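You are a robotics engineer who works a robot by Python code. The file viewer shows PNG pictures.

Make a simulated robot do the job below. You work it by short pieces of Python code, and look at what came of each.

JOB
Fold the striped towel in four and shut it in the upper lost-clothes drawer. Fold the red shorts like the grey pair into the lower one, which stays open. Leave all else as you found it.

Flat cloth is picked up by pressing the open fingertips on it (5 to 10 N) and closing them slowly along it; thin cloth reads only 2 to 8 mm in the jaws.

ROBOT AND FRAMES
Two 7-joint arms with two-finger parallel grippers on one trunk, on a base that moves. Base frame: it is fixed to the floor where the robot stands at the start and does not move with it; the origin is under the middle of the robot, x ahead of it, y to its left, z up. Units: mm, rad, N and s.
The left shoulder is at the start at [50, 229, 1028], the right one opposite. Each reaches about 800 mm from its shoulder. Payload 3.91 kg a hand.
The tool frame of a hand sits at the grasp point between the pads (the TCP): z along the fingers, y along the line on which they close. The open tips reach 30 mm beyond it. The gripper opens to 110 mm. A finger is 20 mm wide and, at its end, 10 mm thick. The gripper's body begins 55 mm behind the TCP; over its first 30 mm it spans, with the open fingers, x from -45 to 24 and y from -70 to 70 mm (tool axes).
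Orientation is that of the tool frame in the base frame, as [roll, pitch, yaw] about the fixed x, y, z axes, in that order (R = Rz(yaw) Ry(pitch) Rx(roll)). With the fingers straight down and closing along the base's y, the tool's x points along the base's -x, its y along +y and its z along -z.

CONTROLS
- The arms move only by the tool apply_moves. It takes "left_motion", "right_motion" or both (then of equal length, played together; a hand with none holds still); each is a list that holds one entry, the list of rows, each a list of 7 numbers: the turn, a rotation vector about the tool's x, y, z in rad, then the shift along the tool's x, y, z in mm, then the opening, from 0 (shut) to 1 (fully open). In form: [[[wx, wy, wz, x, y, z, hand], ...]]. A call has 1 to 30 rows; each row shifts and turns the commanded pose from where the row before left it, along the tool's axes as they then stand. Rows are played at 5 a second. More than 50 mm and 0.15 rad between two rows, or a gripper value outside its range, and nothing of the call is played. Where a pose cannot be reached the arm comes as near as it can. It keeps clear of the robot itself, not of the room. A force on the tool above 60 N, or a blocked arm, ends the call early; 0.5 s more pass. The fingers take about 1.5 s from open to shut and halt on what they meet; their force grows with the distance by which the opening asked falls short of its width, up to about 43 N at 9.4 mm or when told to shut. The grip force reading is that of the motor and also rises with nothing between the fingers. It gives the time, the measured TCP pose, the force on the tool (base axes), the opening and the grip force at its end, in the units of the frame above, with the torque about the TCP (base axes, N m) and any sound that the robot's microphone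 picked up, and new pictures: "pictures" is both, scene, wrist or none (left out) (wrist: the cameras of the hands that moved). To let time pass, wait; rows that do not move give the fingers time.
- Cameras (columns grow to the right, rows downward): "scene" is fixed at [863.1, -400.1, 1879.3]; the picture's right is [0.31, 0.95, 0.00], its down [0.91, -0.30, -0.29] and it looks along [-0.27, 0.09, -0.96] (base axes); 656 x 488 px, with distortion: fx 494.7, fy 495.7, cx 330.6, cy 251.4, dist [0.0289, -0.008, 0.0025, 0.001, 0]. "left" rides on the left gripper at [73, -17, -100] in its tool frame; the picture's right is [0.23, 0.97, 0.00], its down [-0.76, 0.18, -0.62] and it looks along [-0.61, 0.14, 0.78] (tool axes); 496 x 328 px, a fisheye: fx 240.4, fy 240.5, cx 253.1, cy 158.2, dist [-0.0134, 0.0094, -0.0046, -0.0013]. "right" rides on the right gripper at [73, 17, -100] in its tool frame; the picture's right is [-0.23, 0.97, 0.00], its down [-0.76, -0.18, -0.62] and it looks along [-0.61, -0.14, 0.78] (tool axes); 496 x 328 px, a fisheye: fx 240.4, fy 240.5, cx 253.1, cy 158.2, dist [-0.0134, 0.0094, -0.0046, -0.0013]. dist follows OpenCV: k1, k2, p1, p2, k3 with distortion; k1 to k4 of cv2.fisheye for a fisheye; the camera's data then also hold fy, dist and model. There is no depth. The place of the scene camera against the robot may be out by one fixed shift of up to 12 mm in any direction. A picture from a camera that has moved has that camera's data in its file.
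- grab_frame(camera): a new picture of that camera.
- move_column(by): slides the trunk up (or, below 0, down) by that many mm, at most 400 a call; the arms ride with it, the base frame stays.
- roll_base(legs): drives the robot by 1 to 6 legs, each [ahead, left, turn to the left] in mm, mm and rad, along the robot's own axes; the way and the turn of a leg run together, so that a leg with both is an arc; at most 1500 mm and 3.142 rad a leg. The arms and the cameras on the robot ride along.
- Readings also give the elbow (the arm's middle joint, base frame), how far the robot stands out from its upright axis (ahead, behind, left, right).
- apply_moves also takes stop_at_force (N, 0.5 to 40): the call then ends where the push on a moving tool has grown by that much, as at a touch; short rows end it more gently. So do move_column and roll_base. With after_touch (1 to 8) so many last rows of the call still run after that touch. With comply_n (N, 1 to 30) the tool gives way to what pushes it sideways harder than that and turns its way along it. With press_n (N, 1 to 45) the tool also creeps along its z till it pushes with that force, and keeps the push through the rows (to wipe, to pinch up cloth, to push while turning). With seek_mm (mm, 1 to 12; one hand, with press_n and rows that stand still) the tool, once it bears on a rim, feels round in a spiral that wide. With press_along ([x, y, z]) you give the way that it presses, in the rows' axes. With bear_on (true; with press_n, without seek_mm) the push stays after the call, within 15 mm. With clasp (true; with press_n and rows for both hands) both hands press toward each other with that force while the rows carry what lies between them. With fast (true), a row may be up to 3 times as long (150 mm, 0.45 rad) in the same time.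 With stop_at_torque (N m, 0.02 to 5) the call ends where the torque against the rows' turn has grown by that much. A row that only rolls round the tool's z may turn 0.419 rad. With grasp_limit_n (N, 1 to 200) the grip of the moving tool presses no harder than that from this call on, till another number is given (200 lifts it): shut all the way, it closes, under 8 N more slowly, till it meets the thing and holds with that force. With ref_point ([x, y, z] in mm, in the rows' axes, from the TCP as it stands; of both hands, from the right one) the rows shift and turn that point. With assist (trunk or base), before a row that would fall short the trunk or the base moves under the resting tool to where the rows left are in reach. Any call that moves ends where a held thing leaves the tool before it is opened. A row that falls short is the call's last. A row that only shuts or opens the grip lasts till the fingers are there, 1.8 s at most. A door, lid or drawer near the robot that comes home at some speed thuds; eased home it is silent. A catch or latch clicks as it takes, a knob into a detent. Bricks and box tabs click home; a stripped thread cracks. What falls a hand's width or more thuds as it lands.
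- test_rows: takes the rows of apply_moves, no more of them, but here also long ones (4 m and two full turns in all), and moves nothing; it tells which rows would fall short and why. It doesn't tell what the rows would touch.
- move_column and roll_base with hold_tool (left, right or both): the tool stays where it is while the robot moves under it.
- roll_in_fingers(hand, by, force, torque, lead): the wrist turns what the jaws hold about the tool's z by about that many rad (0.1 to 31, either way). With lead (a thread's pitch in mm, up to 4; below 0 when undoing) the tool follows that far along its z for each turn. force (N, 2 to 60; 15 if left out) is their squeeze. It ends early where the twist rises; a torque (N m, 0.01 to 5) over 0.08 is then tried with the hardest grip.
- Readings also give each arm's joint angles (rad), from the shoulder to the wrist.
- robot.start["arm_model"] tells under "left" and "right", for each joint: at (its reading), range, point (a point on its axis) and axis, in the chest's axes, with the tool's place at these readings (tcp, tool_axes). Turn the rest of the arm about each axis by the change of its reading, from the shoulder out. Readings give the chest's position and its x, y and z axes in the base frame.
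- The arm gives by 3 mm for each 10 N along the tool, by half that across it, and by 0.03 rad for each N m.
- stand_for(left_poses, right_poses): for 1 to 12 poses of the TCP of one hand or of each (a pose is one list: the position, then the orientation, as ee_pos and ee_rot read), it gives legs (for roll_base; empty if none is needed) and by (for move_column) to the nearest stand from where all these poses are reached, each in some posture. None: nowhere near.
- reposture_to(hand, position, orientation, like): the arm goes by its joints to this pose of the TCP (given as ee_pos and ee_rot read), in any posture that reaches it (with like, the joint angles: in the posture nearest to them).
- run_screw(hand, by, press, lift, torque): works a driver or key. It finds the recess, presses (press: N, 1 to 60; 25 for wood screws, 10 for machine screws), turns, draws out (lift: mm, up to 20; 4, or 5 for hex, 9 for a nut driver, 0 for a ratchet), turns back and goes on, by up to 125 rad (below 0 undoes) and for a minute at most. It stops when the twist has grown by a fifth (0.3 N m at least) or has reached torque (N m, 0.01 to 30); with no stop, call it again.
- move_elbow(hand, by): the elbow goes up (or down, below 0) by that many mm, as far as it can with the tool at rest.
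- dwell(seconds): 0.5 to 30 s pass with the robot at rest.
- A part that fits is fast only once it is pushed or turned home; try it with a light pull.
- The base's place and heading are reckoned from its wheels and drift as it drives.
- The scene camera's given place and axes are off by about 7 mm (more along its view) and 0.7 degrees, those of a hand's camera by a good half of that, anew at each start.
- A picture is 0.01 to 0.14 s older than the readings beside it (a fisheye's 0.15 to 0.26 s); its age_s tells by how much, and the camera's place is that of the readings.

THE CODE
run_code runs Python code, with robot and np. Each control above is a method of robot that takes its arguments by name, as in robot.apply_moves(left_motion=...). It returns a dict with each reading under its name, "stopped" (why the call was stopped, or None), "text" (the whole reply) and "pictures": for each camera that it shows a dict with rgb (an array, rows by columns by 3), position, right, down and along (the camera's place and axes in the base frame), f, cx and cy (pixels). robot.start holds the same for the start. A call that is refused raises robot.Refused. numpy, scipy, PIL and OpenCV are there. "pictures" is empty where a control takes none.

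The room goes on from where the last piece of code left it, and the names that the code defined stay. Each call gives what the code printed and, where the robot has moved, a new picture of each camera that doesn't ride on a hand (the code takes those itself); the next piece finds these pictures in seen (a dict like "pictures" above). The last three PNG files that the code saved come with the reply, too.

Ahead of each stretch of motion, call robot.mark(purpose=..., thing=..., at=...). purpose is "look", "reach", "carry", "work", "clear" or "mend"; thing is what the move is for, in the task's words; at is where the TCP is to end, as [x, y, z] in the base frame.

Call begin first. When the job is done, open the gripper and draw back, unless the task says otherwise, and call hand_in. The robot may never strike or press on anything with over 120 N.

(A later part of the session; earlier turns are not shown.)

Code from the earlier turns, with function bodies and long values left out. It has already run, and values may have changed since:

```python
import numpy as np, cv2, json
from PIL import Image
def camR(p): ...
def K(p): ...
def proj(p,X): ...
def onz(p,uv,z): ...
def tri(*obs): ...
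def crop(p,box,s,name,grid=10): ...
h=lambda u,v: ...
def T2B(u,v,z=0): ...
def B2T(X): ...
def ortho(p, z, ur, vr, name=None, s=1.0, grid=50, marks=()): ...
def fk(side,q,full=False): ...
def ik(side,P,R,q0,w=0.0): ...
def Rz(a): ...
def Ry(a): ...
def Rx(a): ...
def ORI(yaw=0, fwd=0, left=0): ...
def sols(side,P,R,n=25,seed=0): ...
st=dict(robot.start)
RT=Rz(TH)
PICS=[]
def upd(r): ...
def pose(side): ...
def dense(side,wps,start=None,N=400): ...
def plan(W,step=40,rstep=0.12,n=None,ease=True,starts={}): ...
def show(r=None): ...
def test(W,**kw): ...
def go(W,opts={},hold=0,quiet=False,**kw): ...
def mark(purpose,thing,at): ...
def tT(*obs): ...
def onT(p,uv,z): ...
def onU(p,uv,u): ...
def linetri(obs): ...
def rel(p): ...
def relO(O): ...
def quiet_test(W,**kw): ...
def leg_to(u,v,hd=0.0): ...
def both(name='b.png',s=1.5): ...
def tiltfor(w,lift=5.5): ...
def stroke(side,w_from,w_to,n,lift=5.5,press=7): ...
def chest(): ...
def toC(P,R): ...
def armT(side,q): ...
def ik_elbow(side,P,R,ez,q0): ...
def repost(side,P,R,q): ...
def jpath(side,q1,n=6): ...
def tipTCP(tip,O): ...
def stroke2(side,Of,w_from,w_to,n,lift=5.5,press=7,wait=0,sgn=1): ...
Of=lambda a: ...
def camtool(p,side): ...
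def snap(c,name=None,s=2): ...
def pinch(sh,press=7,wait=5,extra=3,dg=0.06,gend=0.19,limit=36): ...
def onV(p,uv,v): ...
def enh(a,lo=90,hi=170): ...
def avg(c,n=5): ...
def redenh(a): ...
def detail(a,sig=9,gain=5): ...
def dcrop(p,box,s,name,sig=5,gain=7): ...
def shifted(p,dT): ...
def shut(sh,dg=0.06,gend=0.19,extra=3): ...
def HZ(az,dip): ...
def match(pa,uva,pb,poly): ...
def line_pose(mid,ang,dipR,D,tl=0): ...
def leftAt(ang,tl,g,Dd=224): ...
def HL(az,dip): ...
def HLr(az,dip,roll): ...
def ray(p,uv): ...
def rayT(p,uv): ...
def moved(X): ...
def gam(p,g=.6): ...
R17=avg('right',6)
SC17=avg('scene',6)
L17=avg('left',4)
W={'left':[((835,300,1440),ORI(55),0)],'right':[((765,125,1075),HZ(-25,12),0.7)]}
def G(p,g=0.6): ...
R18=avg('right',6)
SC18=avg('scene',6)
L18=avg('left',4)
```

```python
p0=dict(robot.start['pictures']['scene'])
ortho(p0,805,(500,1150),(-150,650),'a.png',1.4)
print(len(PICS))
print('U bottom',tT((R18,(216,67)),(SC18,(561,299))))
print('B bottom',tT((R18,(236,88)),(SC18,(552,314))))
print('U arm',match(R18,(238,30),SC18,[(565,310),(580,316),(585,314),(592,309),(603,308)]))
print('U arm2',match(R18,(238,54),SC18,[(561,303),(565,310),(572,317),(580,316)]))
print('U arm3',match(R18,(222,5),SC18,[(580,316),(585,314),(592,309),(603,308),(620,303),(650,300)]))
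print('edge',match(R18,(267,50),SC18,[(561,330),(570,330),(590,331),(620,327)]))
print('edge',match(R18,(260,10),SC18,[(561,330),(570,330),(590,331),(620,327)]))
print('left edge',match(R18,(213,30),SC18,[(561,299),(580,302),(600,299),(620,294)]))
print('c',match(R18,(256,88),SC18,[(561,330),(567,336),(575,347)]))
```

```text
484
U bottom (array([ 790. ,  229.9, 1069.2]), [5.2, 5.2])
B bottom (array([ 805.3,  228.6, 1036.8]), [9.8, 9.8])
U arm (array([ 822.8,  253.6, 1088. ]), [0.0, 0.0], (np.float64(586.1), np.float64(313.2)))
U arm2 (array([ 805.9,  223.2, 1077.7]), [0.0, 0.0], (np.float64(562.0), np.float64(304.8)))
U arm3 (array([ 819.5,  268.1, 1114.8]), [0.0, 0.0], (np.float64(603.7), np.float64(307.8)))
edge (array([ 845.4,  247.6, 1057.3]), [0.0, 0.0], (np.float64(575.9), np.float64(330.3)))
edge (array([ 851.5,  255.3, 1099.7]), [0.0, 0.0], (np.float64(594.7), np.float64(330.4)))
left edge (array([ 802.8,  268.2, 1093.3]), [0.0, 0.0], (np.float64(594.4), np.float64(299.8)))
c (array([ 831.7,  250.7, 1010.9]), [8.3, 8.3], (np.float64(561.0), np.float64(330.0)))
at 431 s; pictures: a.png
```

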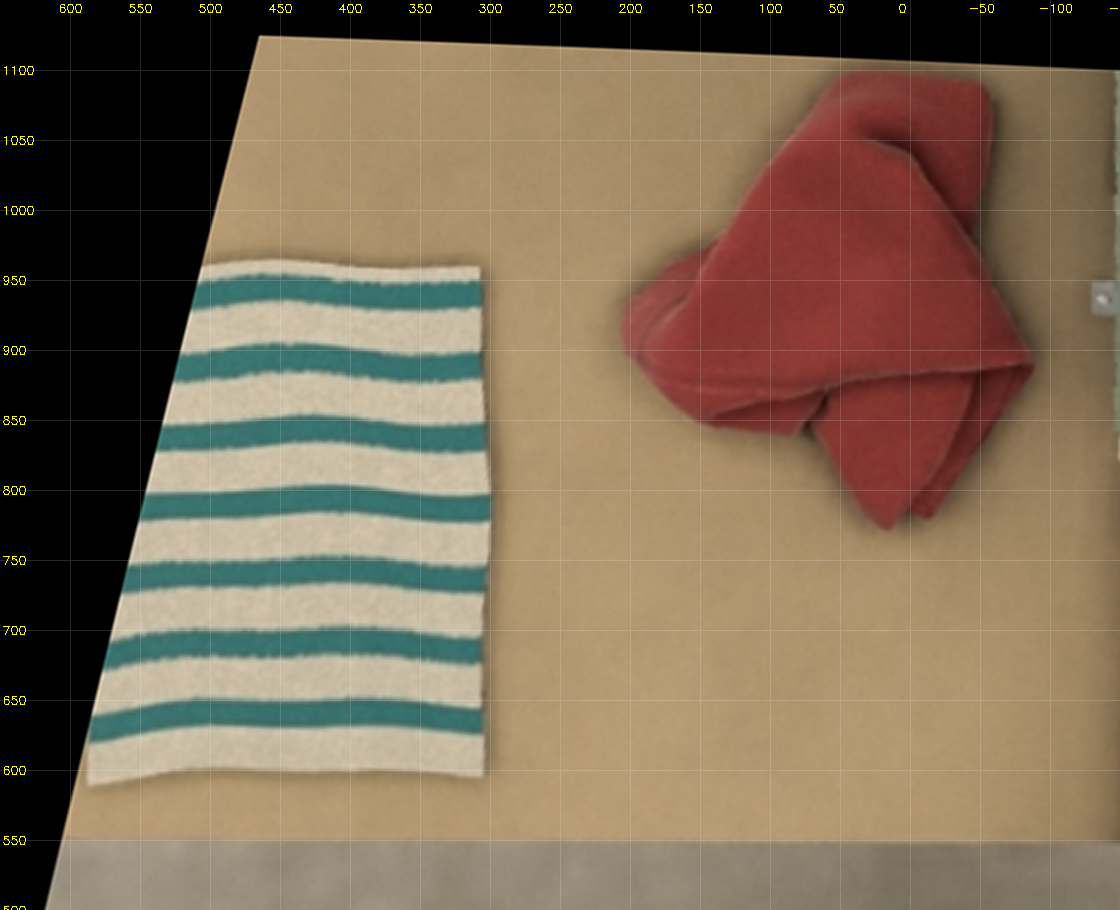

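```python
def sheet(idx,name,cols=4,w=400):
    ims=[]
    for i in idx:
        c,p=PICS[i]; im=Image.fromarray(G(p,0.75)['rgb']); im=im.resize((w,int(w*0.70)),Image.LANCZOS); a=np.array(im)
        cv2.putText(a,f'{i} {c}',(4,16),0,.55,(255,255,0),2); ims.append(a)
    while len(ims)%cols: ims.append(np.zeros_like(ims[0]))
    Image.fromarray(np.vstack([np.hstack(ims[i:i+cols]) for i in range(0,len(ims),cols)])).save(name)
dist=[]; last={}
for i,(c,p) in enumerate(PICS):
    s=cv2.resize(p['rgb'],(40,30),interpolation=cv2.INTER_AREA).astype(float); s/=s.mean()
    if c not in last or np.abs(s-last[c]).mean()>0.03: dist.append(i)
    last[c]=s
print(len(dist),dist[-70:])
sheet(dist[-24:-8],'a.png'); sheet(dist[-40:-24],'b.png'); sheet(dist[-56:-40],'c.png')
```

```text
196 [160, 161, 162, 163, 164, 165, 166, 167, 177, 182, 183, 184, 185, 190, 191, 192, 193, 198, 199, 200, 205, 230, 240, 245, 250, 253, 256, 259, 262, 265, 268, 292, 295, 301, 307, 314, 318, 322, 325, 327, 329, 330, 331, 333, 334, 337, 340, 343, 364, 372, 378, 380, 382, 385, 386, 392, 393, 397, 398, 400, 401, 402, 405, 407, 425, 430, 434, 452, 458, 464]
at 431 s; pictures: a.png, b.png, c.png
```

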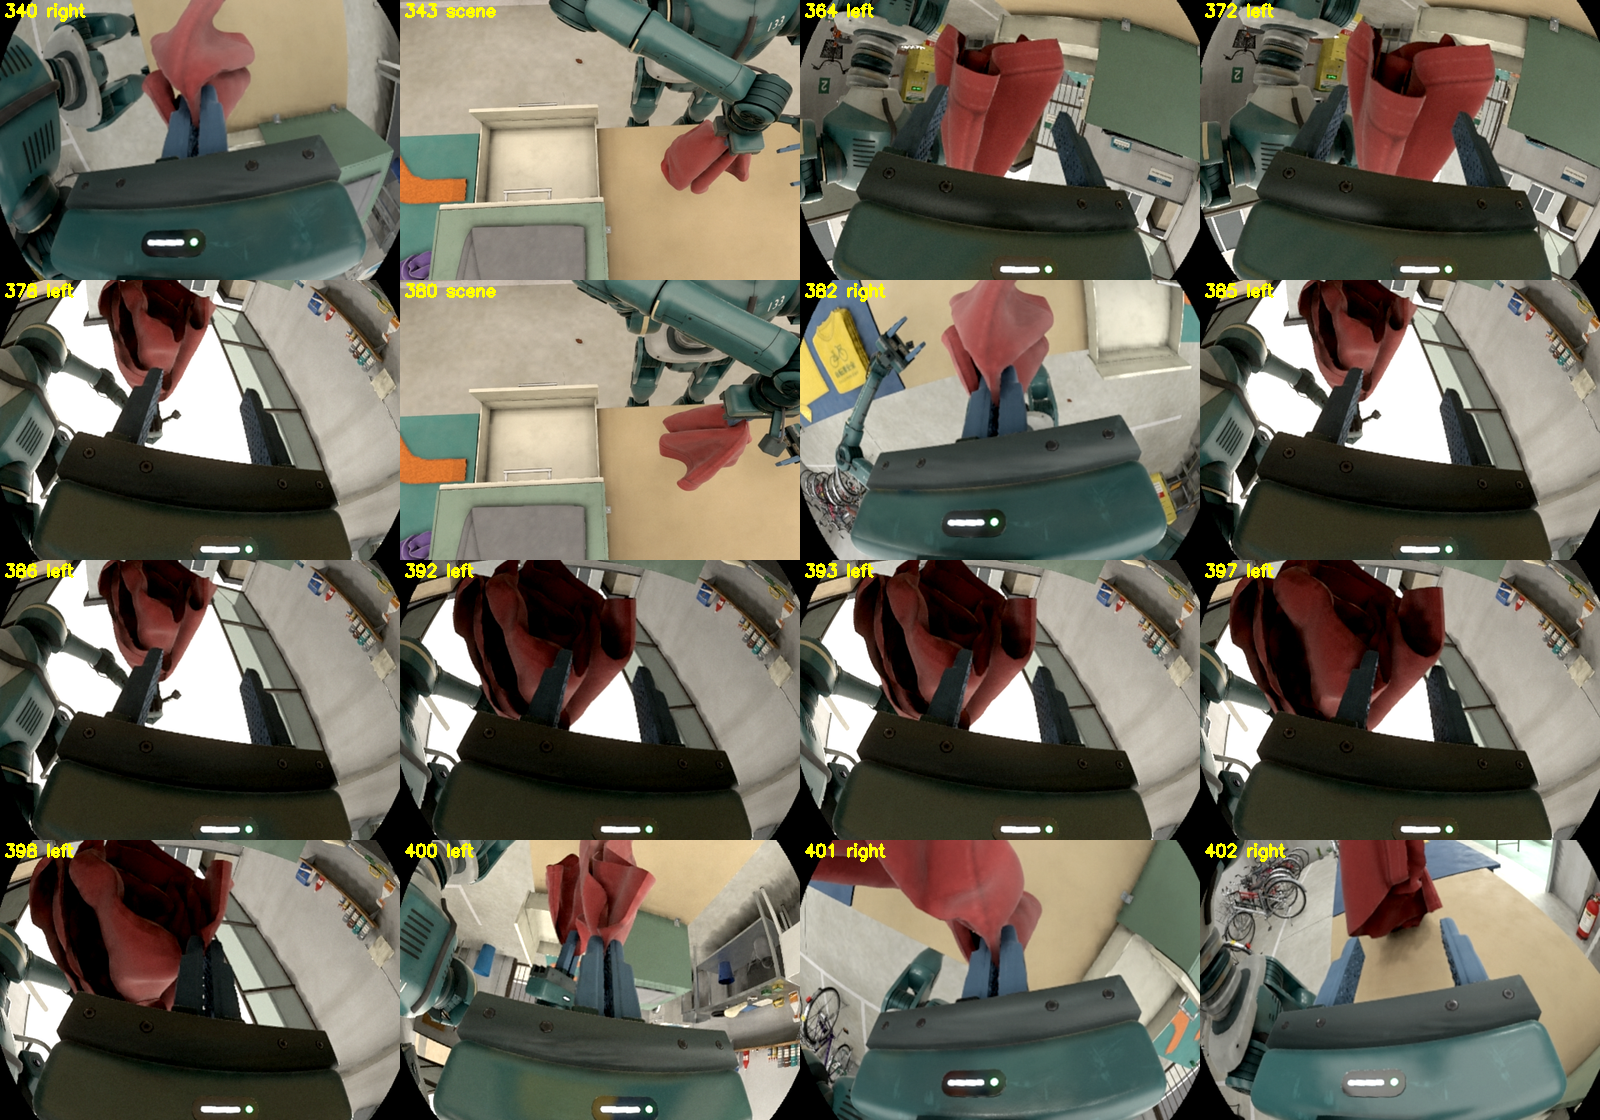

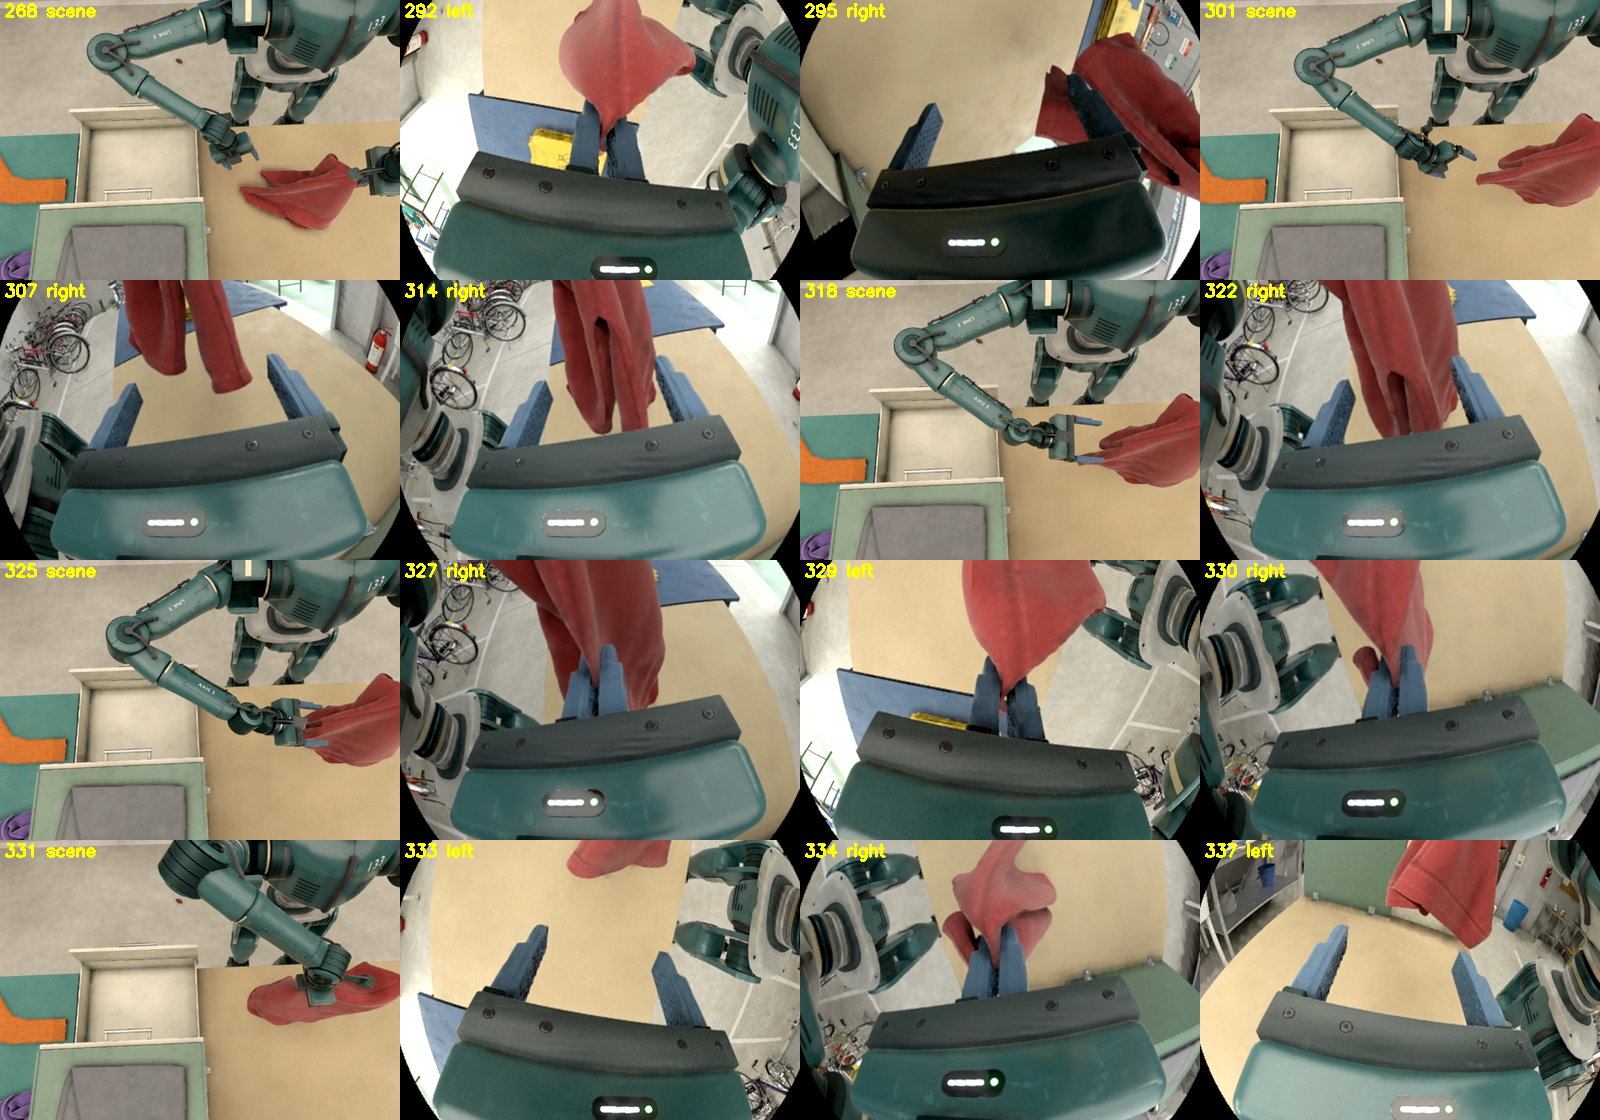

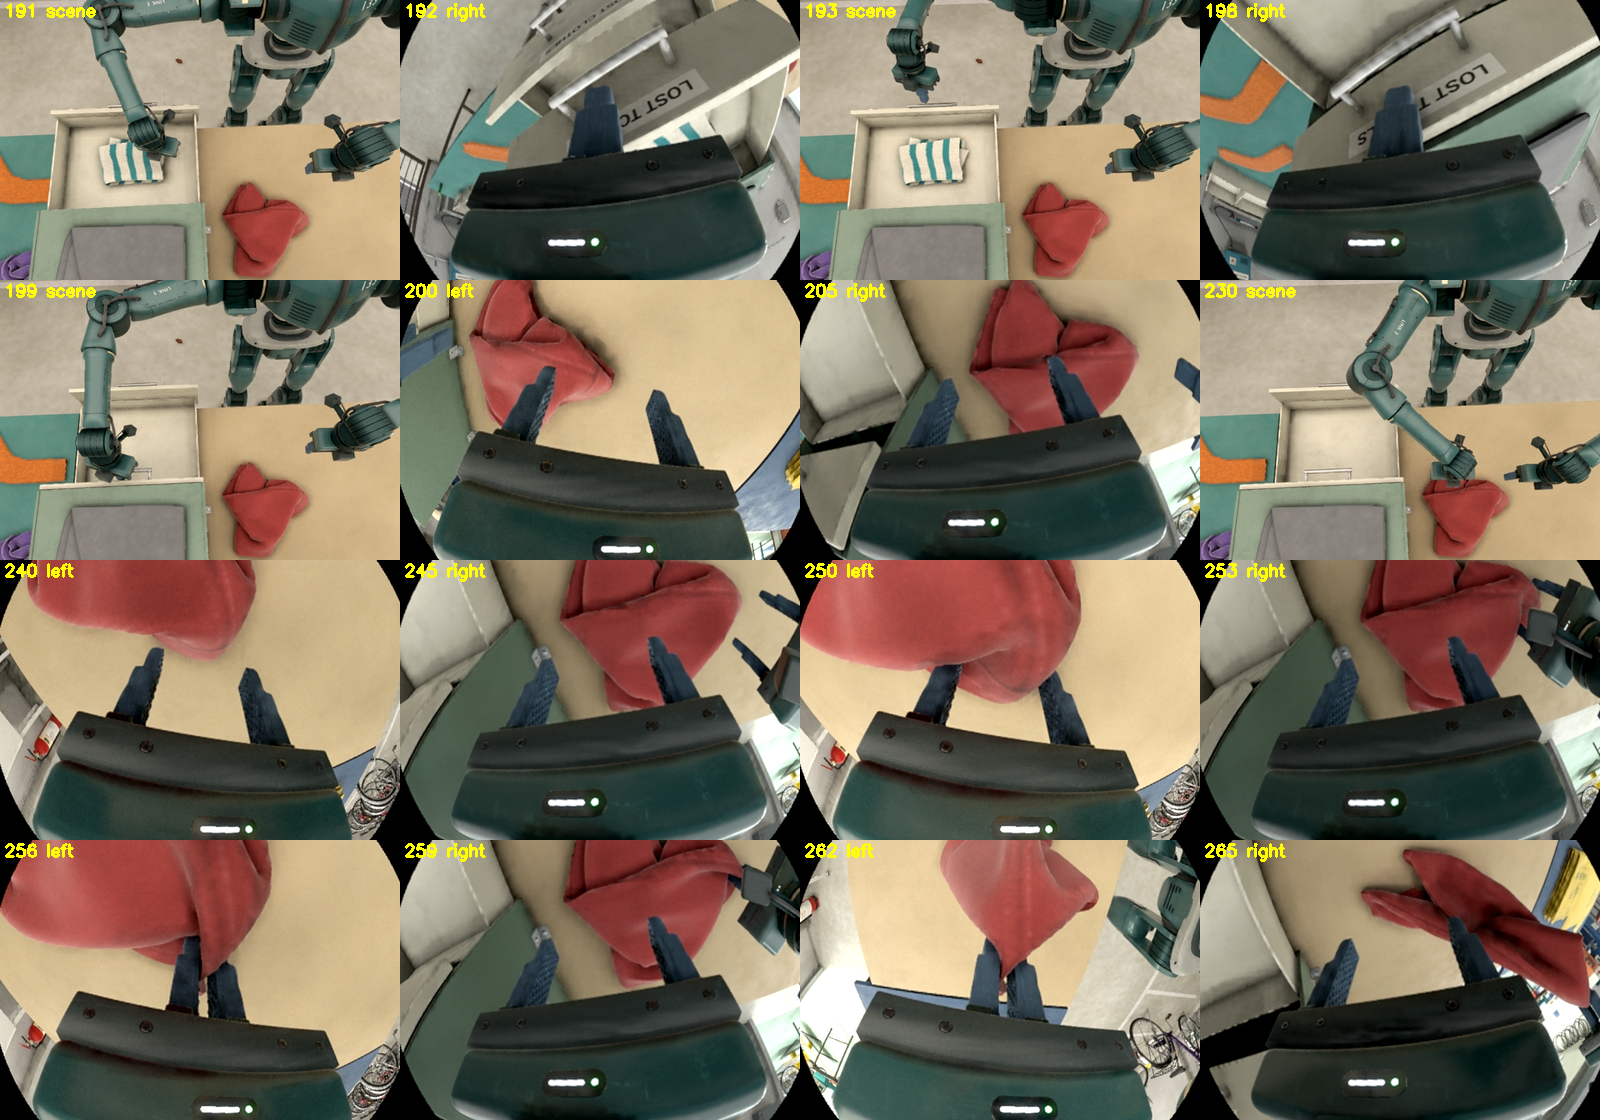

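```python
for i in range(400,460): print(i,PICS[i][0],np.round(B2T(PICS[i][1]['position'])),end=' | ')
sheet([402,405,407,425,430,434,452,458],'a.png',cols=3,w=530)
```

```text
400 left [ 787.  462. 1332.] | 401 right [ 822.  154. 1290.] | 402 right [ 741.  -80. 1161.] | 403 right [ 741.  -80. 1161.] | 404 right [ 741.  -80. 1161.] | 405 scene [ 938. -160. 1879.] | 406 scene [ 938. -160. 1879.] | 407 left [ 807.  225. 1498.] | 408 right [ 741.  -80. 1161.] | 409 right [ 741.  -80. 1161.] | 410 right [ 741.  -80. 1161.] | 411 right [ 741.  -80. 1161.] | 412 right [ 741.  -80. 1161.] | 413 right [ 741.  -80. 1161.] | 414 right [ 741.  -80. 1161.] | 415 right [ 741.  -80. 1161.] | 416 scene [ 938. -160. 1879.] | 417 scene [ 938. -160. 1879.] | 418 scene [ 938. -160. 1879.] | 419 scene [ 938. -160. 1879.] | 420 scene [ 938. -160. 1879.] | 421 scene [ 938. -160. 1879.] | 422 left [ 807.  225. 1498.] | 423 left [ 807.  225. 1498.] | 424 left [ 807.  225. 1498.] | 425 right [ 809.   -5. 1132.] | 426 right [ 810.   -5. 1132.] | 427 right [ 810.   -5. 1132.] | 428 right [ 810.   -5. 1132.] | 429 right [ 810.   -5. 1132.] | 430 scene [ 938. -160. 1879.] | 431 scene [ 938. -160. 1879.] | 432 scene [ 938. -160. 1879.] | 433 scene [ 938. -160. 1879.] | 434 left [ 727.  253. 1538.] | 435 left [ 727.  253. 1538.] | 436 right [ 810.   -5. 1132.] | 437 right [ 810.   -5. 1132.] | 438 right [ 810.   -5. 1132.] | 439 right [ 810.   -5. 1132.] | 440 right [ 810.   -5. 1132.] | 441 right [ 810.   -5. 1132.] | 442 scene [ 938. -160. 1879.] | 443 scene [ 938. -160. 1879.] | 444 scene [ 938. -160. 1879.] | 445 scene [ 938. -160. 1879.] | 446 scene [ 938. -160. 1879.] | 447 scene [ 938. -160. 1879.] | 448 left [ 727.  253. 1538.] | 449 left [ 727.  253. 1538.] | 450 left [ 727.  253. 1538.] | 451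 left [ 727.  253. 1538.] | 452 right [ 746.   37. 1166.] | 453 right [ 746.   37. 1166.] | 454 right [ 746.   37. 1166.] | 455 right [ 746.   37. 1166.] | 456 right [ 746.   37. 1166.] | 457 right [ 746.   37. 1166.] | 458 scene [ 938. -160. 1879.] | 459 scene [ 938. -160. 1879.] |
at 431 s; pictures: a.png
```

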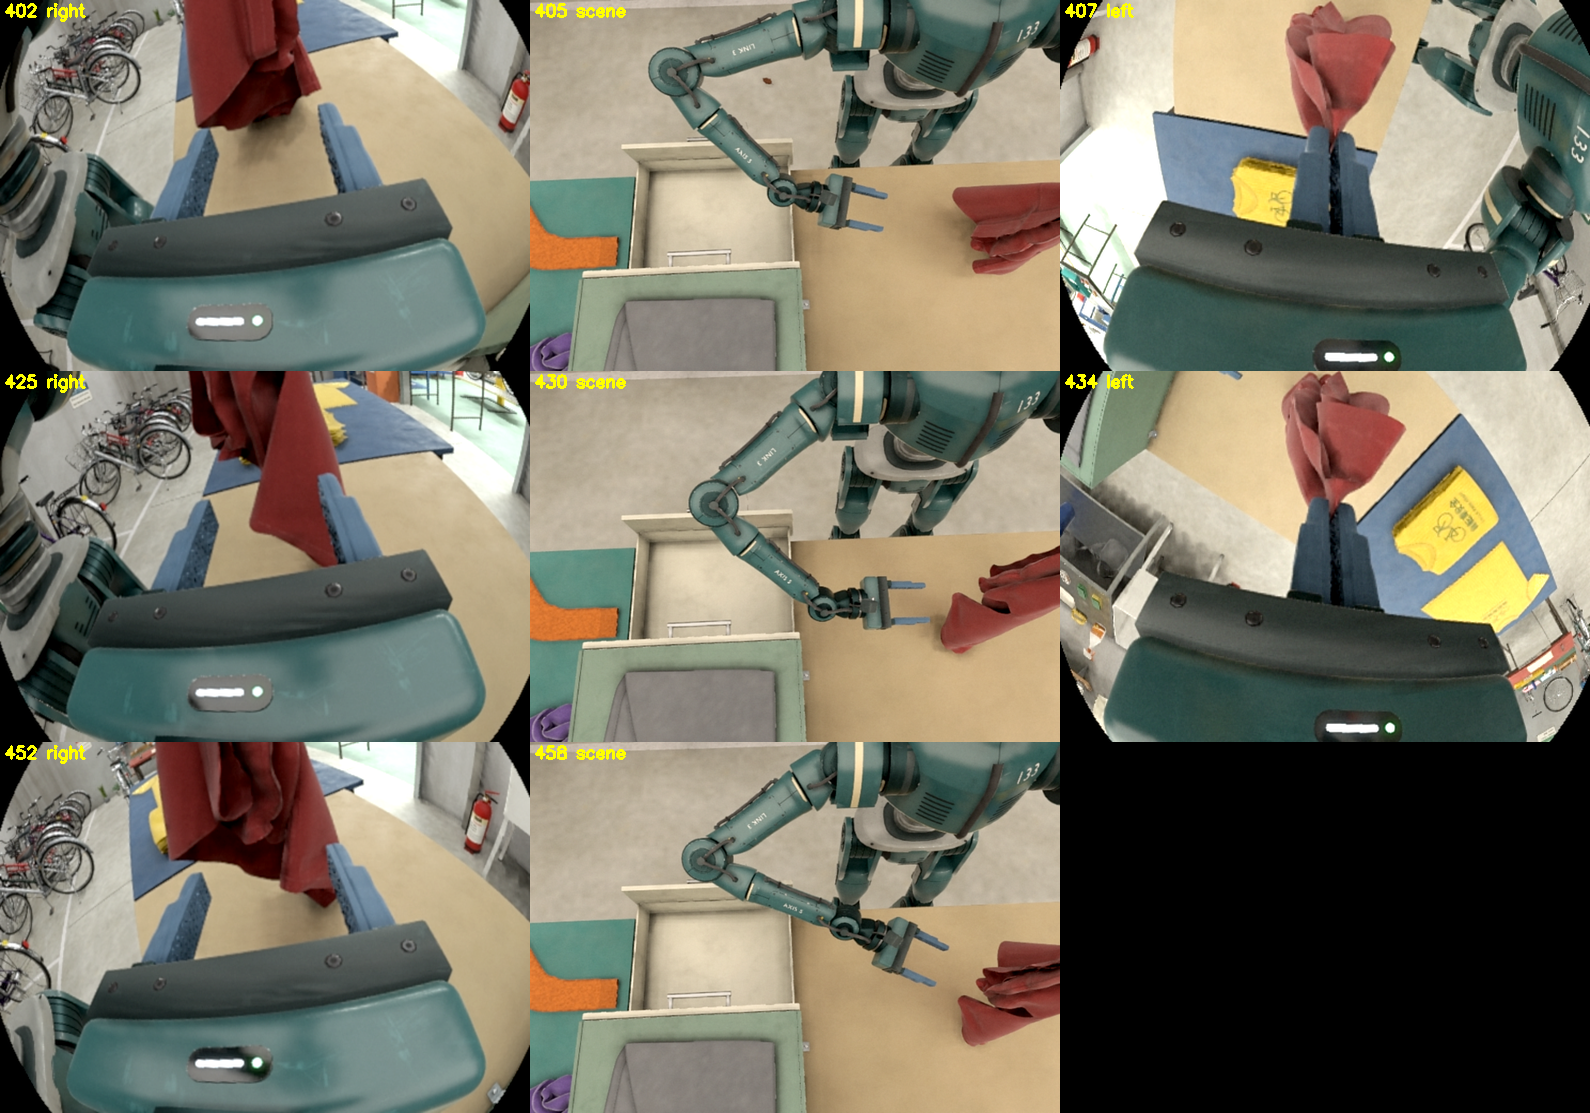

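```python
def avgP(i0,i1):
    p=dict(PICS[i0][1]); p['rgb']=np.mean([PICS[i][1]['rgb'] for i in range(i0,i1+1)],0).round().astype(np.uint8); return p
Rq=avgP(408,415); Sq=avgP(416,421)
dcrop(Rq,(170,0,310,125),8,'a.png',sig=4,gain=6)
dcrop(Sq,(520,240,656,370),8,'b.png',sig=4,gain=6)
crop(G(Rq),(170,0,310,125),8,'c.png')
```

```text
at 431 s; pictures: a.png, b.png, c.png
```

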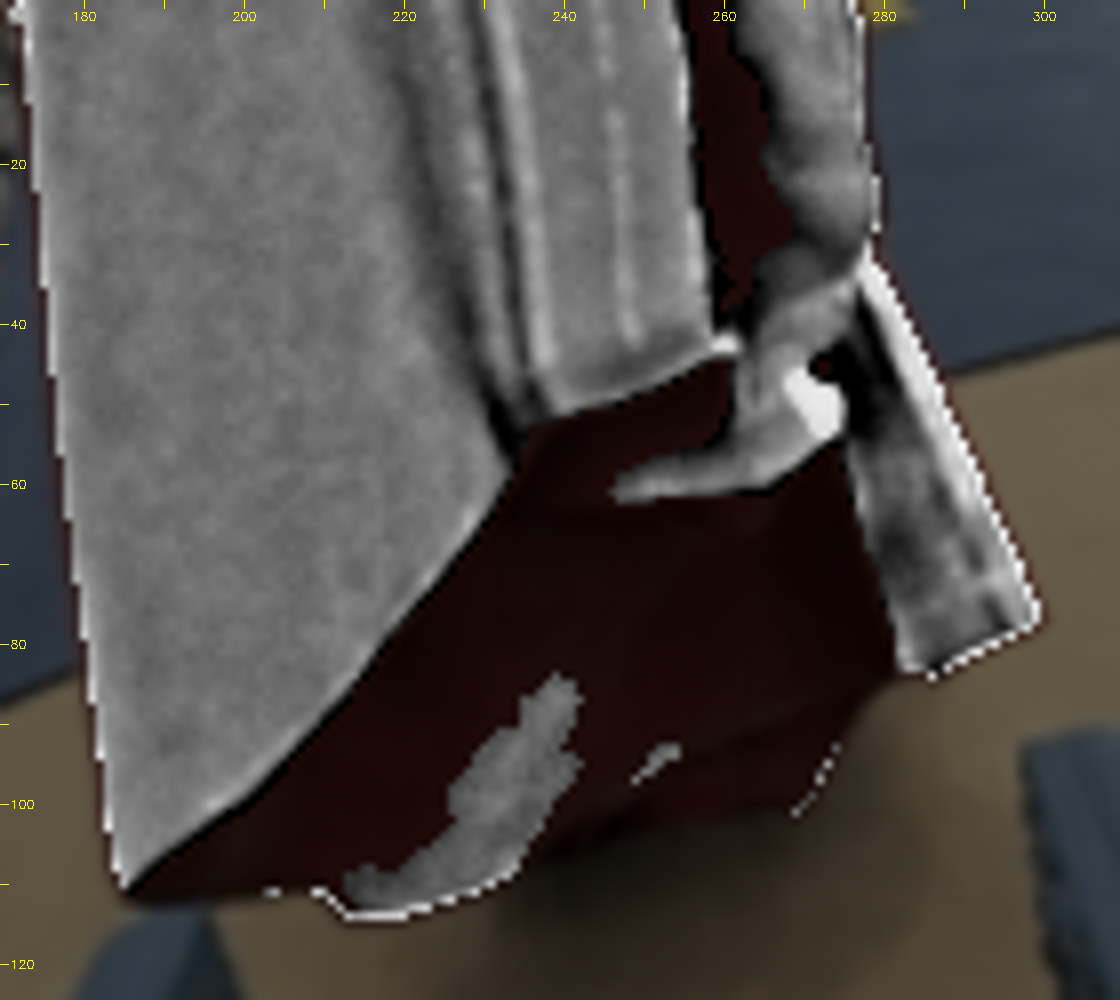

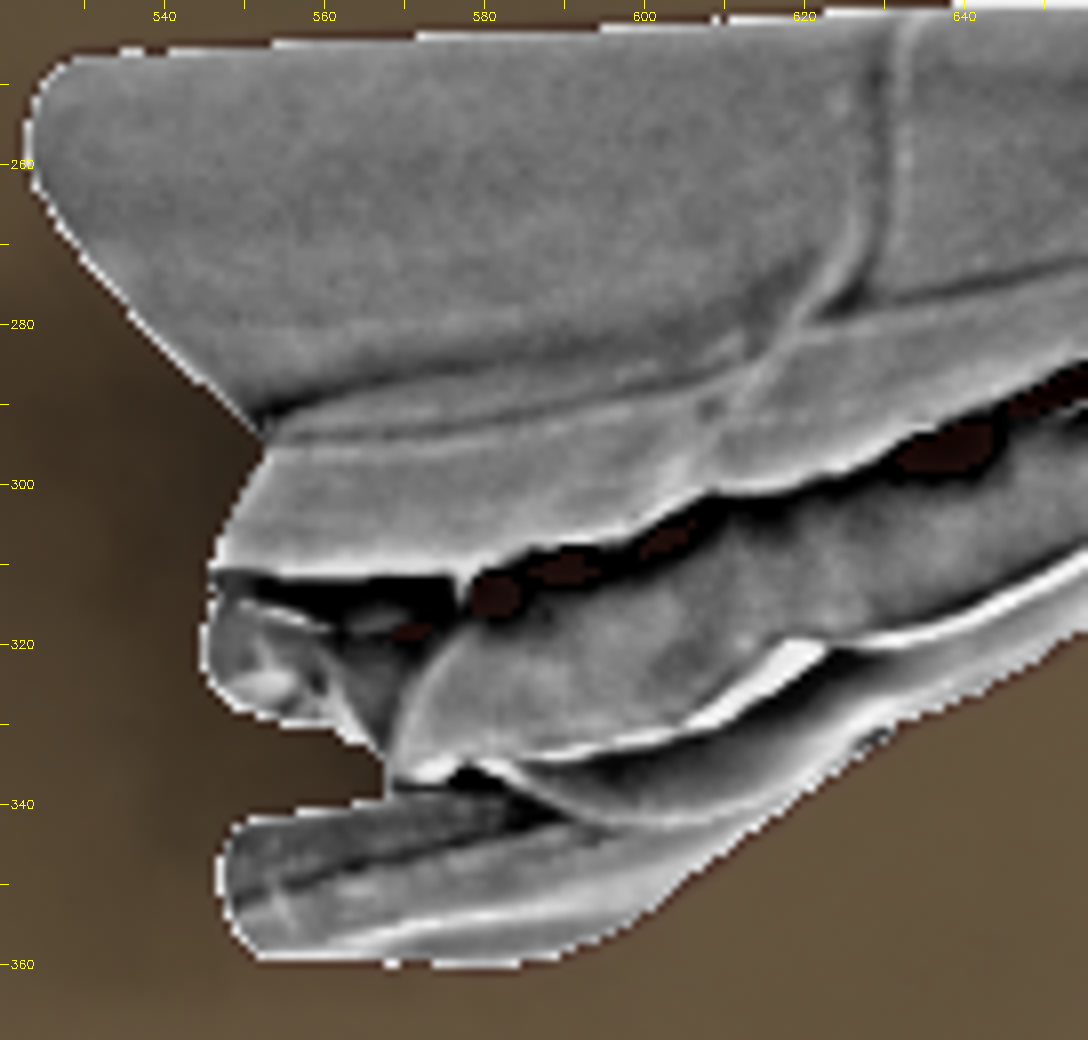

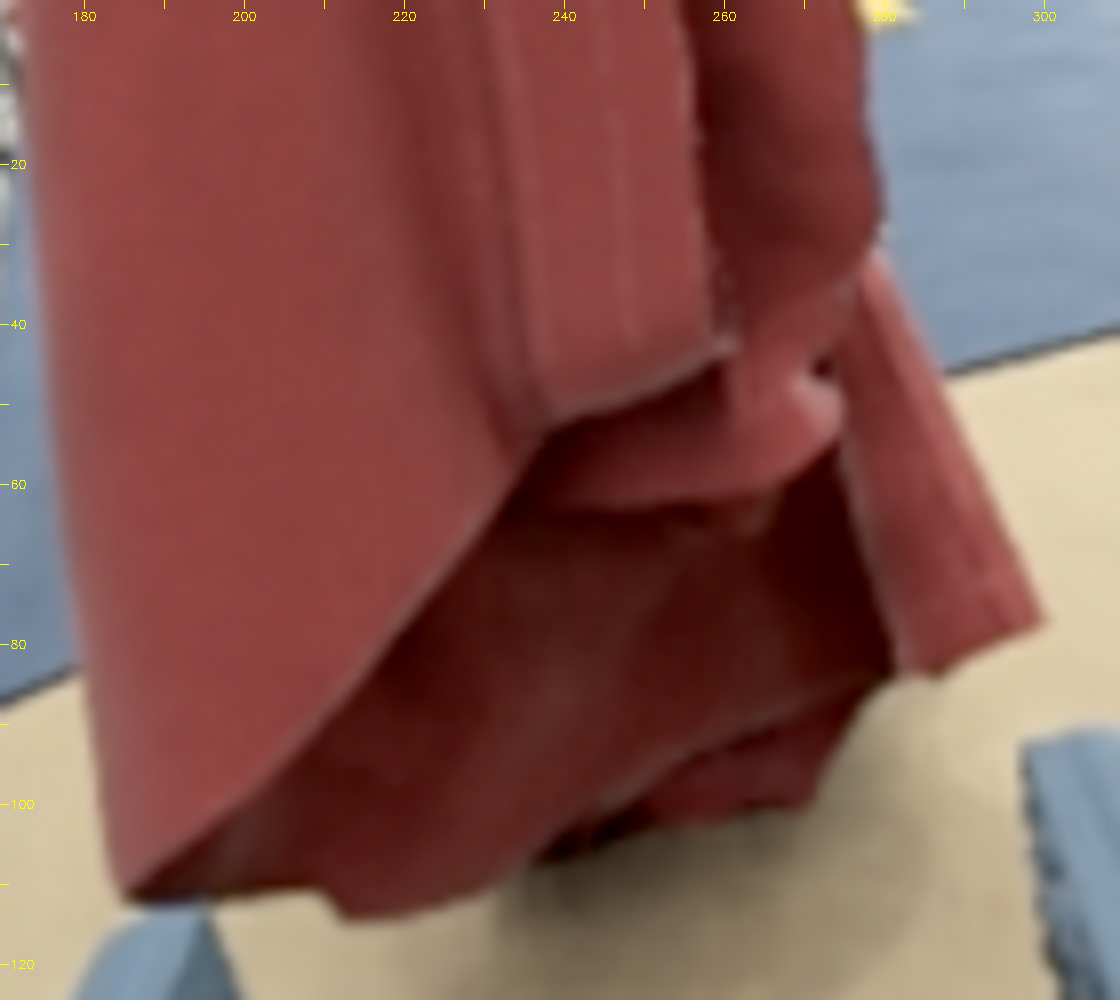

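```python
def moved(p,P0,yaw0,P1,yaw1):
    q=dict(p); Rr=Rz(np.radians(yaw1-yaw0)); A=RT@np.array(P0,float); B=RT@np.array(P1,float)
    q['position']=B+Rr@(np.array(p['position'])-A)
    for k in ['right','down','along']: q[k]=Rr@np.array(p[k])
    return q
PL=pose('left')[0]
r17=moved(R17,(789.5,299.7,1440.4),25,PL,55); s17=moved(SC17,(789.5,299.7,1440.4),25,PL,55)
rq=moved(Rq,(790,300,1400),90,PL,55); sq=moved(Sq,(790,300,1400),90,PL,55)
print('U bottom R only',tT((R18,(219,67)),(r17,(186,55)),(rq,(260,43))))
print('U bottom S only',tT((SC18,(561,299)),(s17,(572,256)),(sq,(547,311))))
print('U all',tT((R18,(219,67)),(r17,(186,55)),(rq,(260,43)),(SC18,(561,299)),(s17,(572,256)),(sq,(547,311))))
print('B bottom',tT((R18,(236,88)),(r17,(205,78)),(rq,(265,60))), tT((R18,(236,88)),(r17,(205,78)),(SC18,(552,314)),(s17,(557,273))))
for y in [55,40,20,2]:
    print('left edge',y,match(R18,(212.5,y),r17,[(181,48),(179,30),(177,0),(176,-20)]), match(R18,(212.5,y),rq,[(259,43),(257,25),(254,0),(252,-20)]))
print('seam A',tT((sq,(604,299)),(SC18,(610,298))), match(sq,(604,299),SC18,[(580,302),(600,299),(620,294),(650,290)]), match(sq,(604,299),s17,[(580,256),(600,250),(622,241),(656,229)]))
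print('seam B',match(SC18,(614,305),s17,[(570,272),(590,262),(607,261),(620,253),(656,240)]), tT((SC18,(613,320)),(s17,(607,270))))
```

```text
U bottom R only (array([ 792.9,  229.6, 1070.1]), [5.2, 2.8, 4.5])
U bottom S only (array([ 799.9,  225.4, 1073.8]), [4.1, 4.4, 5.0])
U all (array([ 796.5,  228.2, 1069.7]), [9.1, 1.0, 1.7, 1.8, 3.6, 8.5])
B bottom (array([ 803.2,  236.6, 1036.1]), [5.1, 2.9, 4.3]) (array([ 810.1,  232.2, 1032.4]), [13.7, 3.6, 7.2, 10.7])
left edge 55 (array([ 787. ,  235.8, 1081.5]), [0.1, 0.1], (np.float64(180.6), np.float64(44.5))) (array([ 782.5,  214. , 1090.7]), [0.1, 0.1], (np.float64(258.2), np.float64(35.4)))
left edge 40 (array([ 791.6,  235.8, 1094.9]), [0.0, 0.0], (np.float64(179.4), np.float64(33.6))) (array([ 787.2,  216.5, 1101.8]), [0.1, 0.1], (np.float64(257.1), np.float64(25.9)))
left edge 20 (array([ 797.5,  236.5, 1112.2]), [0.1, 0.1], (np.float64(178.3), np.float64(18.8))) (array([ 793.2,  219.9, 1116.5]), [0.1, 0.1], (np.float64(255.6), np.float64(13.4)))
left edge 2 (array([ 802.6,  237.1, 1127.3]), [0.0, 0.0], (np.float64(177.4), np.float64(5.7))) (array([ 798.5,  222.6, 1130.1]), [0.0, 0.0], (np.float64(254.3), np.float64(2.1)))
seam A (array([ 821.3,  230.4, 1211.3]), [4.4, 4.4]) (array([ 819.6,  228.6, 1223.5]), [0.0, 0.0], (np.float64(617.1), np.float64(294.7))) (array([ 821.7,  235.1, 1211.9]), [0.1, 0.1], (np.float64(616.8), np.float64(243.1)))
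seam B (array([ 825. ,  251.2, 1172.3]), [0.1, 0.1], (np.float64(611.8), np.float64(258.0))) (array([ 844.5,  250.6, 1166.9]), [2.1, 2.1])
at 431 s; pictures: none, as the robot has not moved
```

```python
Rh=HZ(3,15); d=Rh[:,2]; yv=Rh[:,1]
tip=np.array([806,265,1090.]); Pf=tip-30*d-20*yv; Ps=Pf-70*d
print(Pf,Ps,d,yv)
W={'right':[(Ps,Rh,0.28)]}
print(quiet_test(W,step=20,rstep=0.1))
mark('reach','red shorts',Pf)
r=go(W,step=20,rstep=0.1,hold=3)
R19=avg('right',6); SC19=avg('scene',6)
q=G(R19); a=q['rgb'].copy()
for s in np.linspace(0,70,8):
    uv=proj(R19,RT@(tip-s*d))[0]; cv2.circle(a,(int(round(uv[0])),int(round(uv[1]))),0,(0,255,0),-1)
q['rgb']=a
crop(q,(190,0,330,140),7,'a.png')
crop(G(SC19),(480,250,656,370),6,'b.png')
```

```text
[ 787.54  235.02 1097.76] [ 791.08  167.49 1115.88] [-0.05  0.96 -0.26] [1.   0.05 0.  ]
(7, 'every row is in reach')
left T [ 835.7  300.  1439.4] z [ 0.  0. -1.] y [-0.82  0.58  0.  ] w 3.4 gf 40.1 F [ 0.06 -0.61 -2.6 ] q [2.463, 0.278, -1.948, 1.028, -0.791, 1.937, -1.456] elb [ 621.  473. 1509.]
right T [ 790.7  167.5 1115.2] z [-0.04  0.97 -0.25] y [1.   0.05 0.  ] w 31.0 gf 0.0 F [ 1.82 -0.23  2.  ] q [1.737, 0.726, -2.161, 1.88, 0.349, 0.515, -2.136] elb [ 667. -246. 1306.]
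base T [375.5 180. ] 0.003 chest z 1277.2 clock 433.0 stopped None
  > right joints allow a turn about the tool's z of: [5.585, -1.92]
  > stops so far: 1
at 433 s; pictures: scene, a.png, b.png
```

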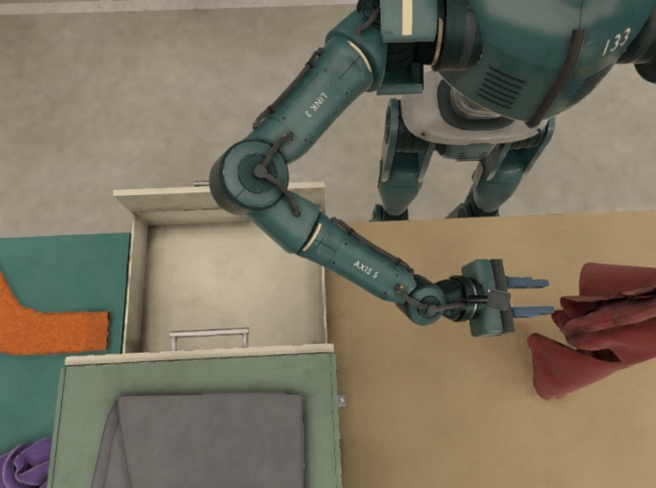

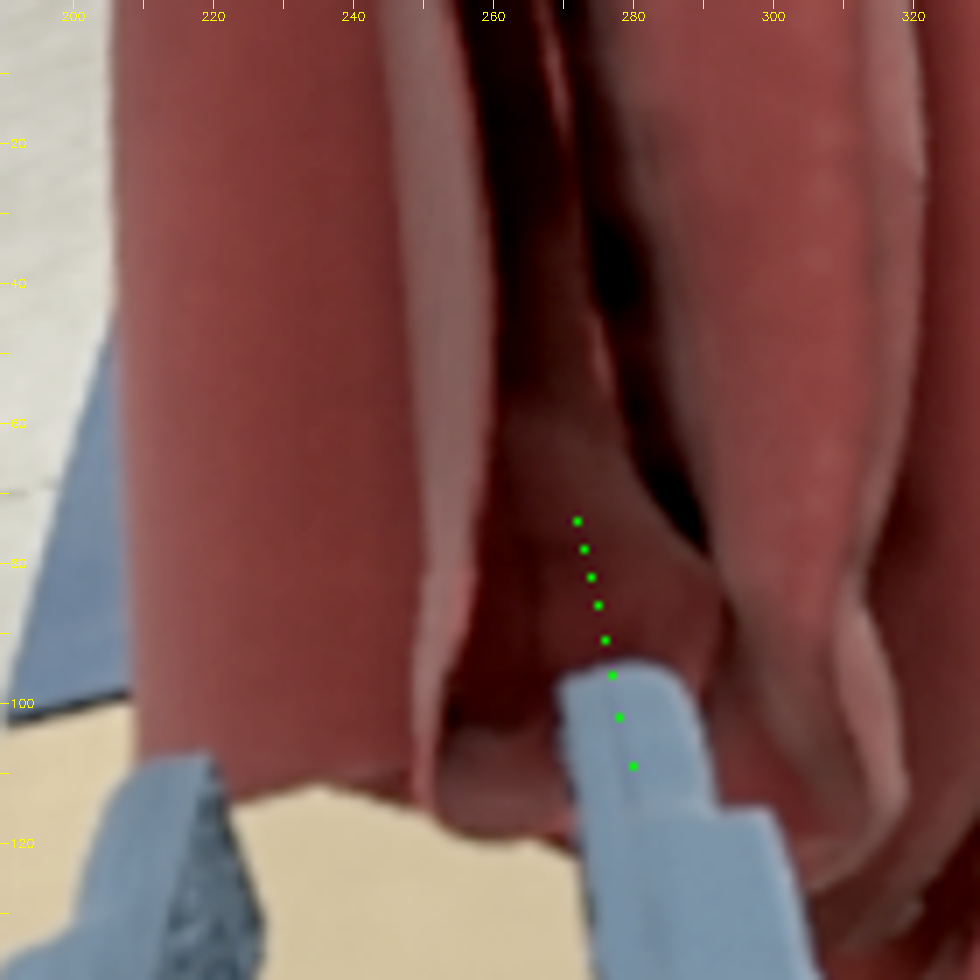

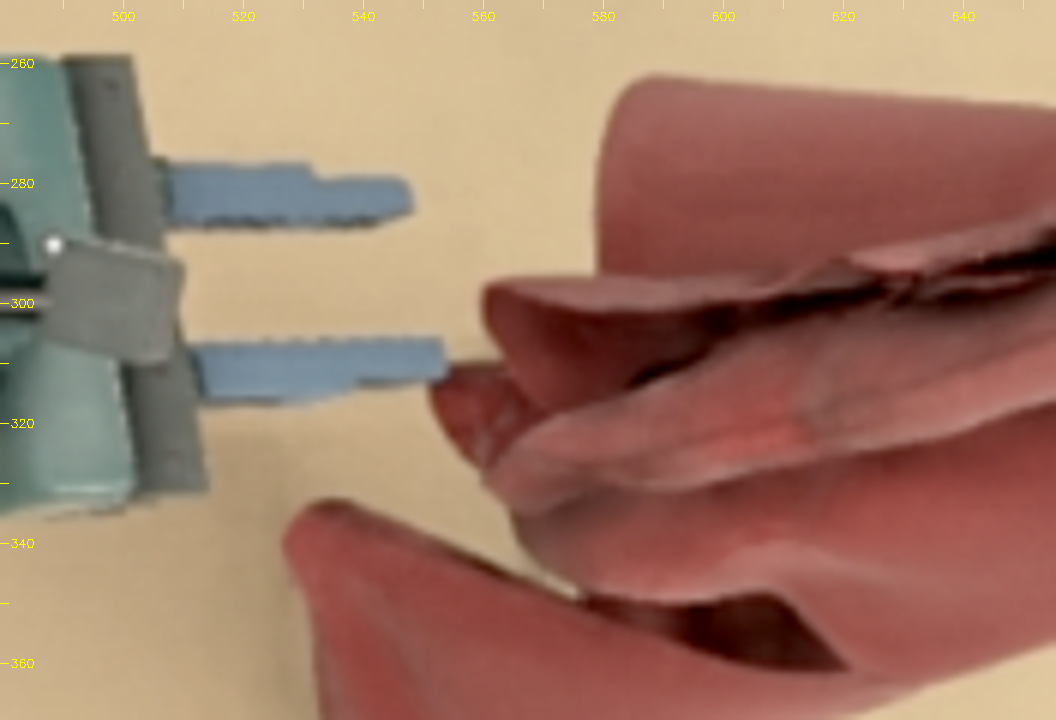

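```python
Pf2=Pf+np.array([-2,0,0])
W={'right':[(Pf2,Rh,0.28)]}
print(quiet_test(W,step=10))
r=go(W,step=10,hold=3)
R20=avg('right',6); SC20=avg('scene',6)
crop(G(R20),(170,0,350,170),6,'a.png')
crop(G(SC20),(480,250,656,370),6,'b.png')
```

```text
(9, 'every row is in reach')
left T [ 835.7  300.  1439.3] z [ 0.  0. -1.] y [-0.82  0.58  0.  ] w 3.4 gf 40.0 F [ 0.06 -0.61 -2.6 ] q [2.463, 0.279, -1.948, 1.033, -0.791, 1.934, -1.454] elb [ 621.  473. 1510.]
right T [ 785.5  235.1 1098.7] z [-0.06  0.96 -0.26] y [ 1.    0.06 -0.  ] w 31.0 gf 0.0 F [ 1.92 -0.2   2.2 ] q [1.625, 0.546, -2.066, 1.817, 0.405, 0.386, -2.171] elb [ 700. -198. 1284.]
base T [375.5 180. ] 0.003 chest z 1278.6 clock 435.7 stopped None
  > right joints allow a turn about the tool's z of: [5.76, -2.094]
  > stops so far: 1
at 436 s; pictures: scene, a.png, b.png
```

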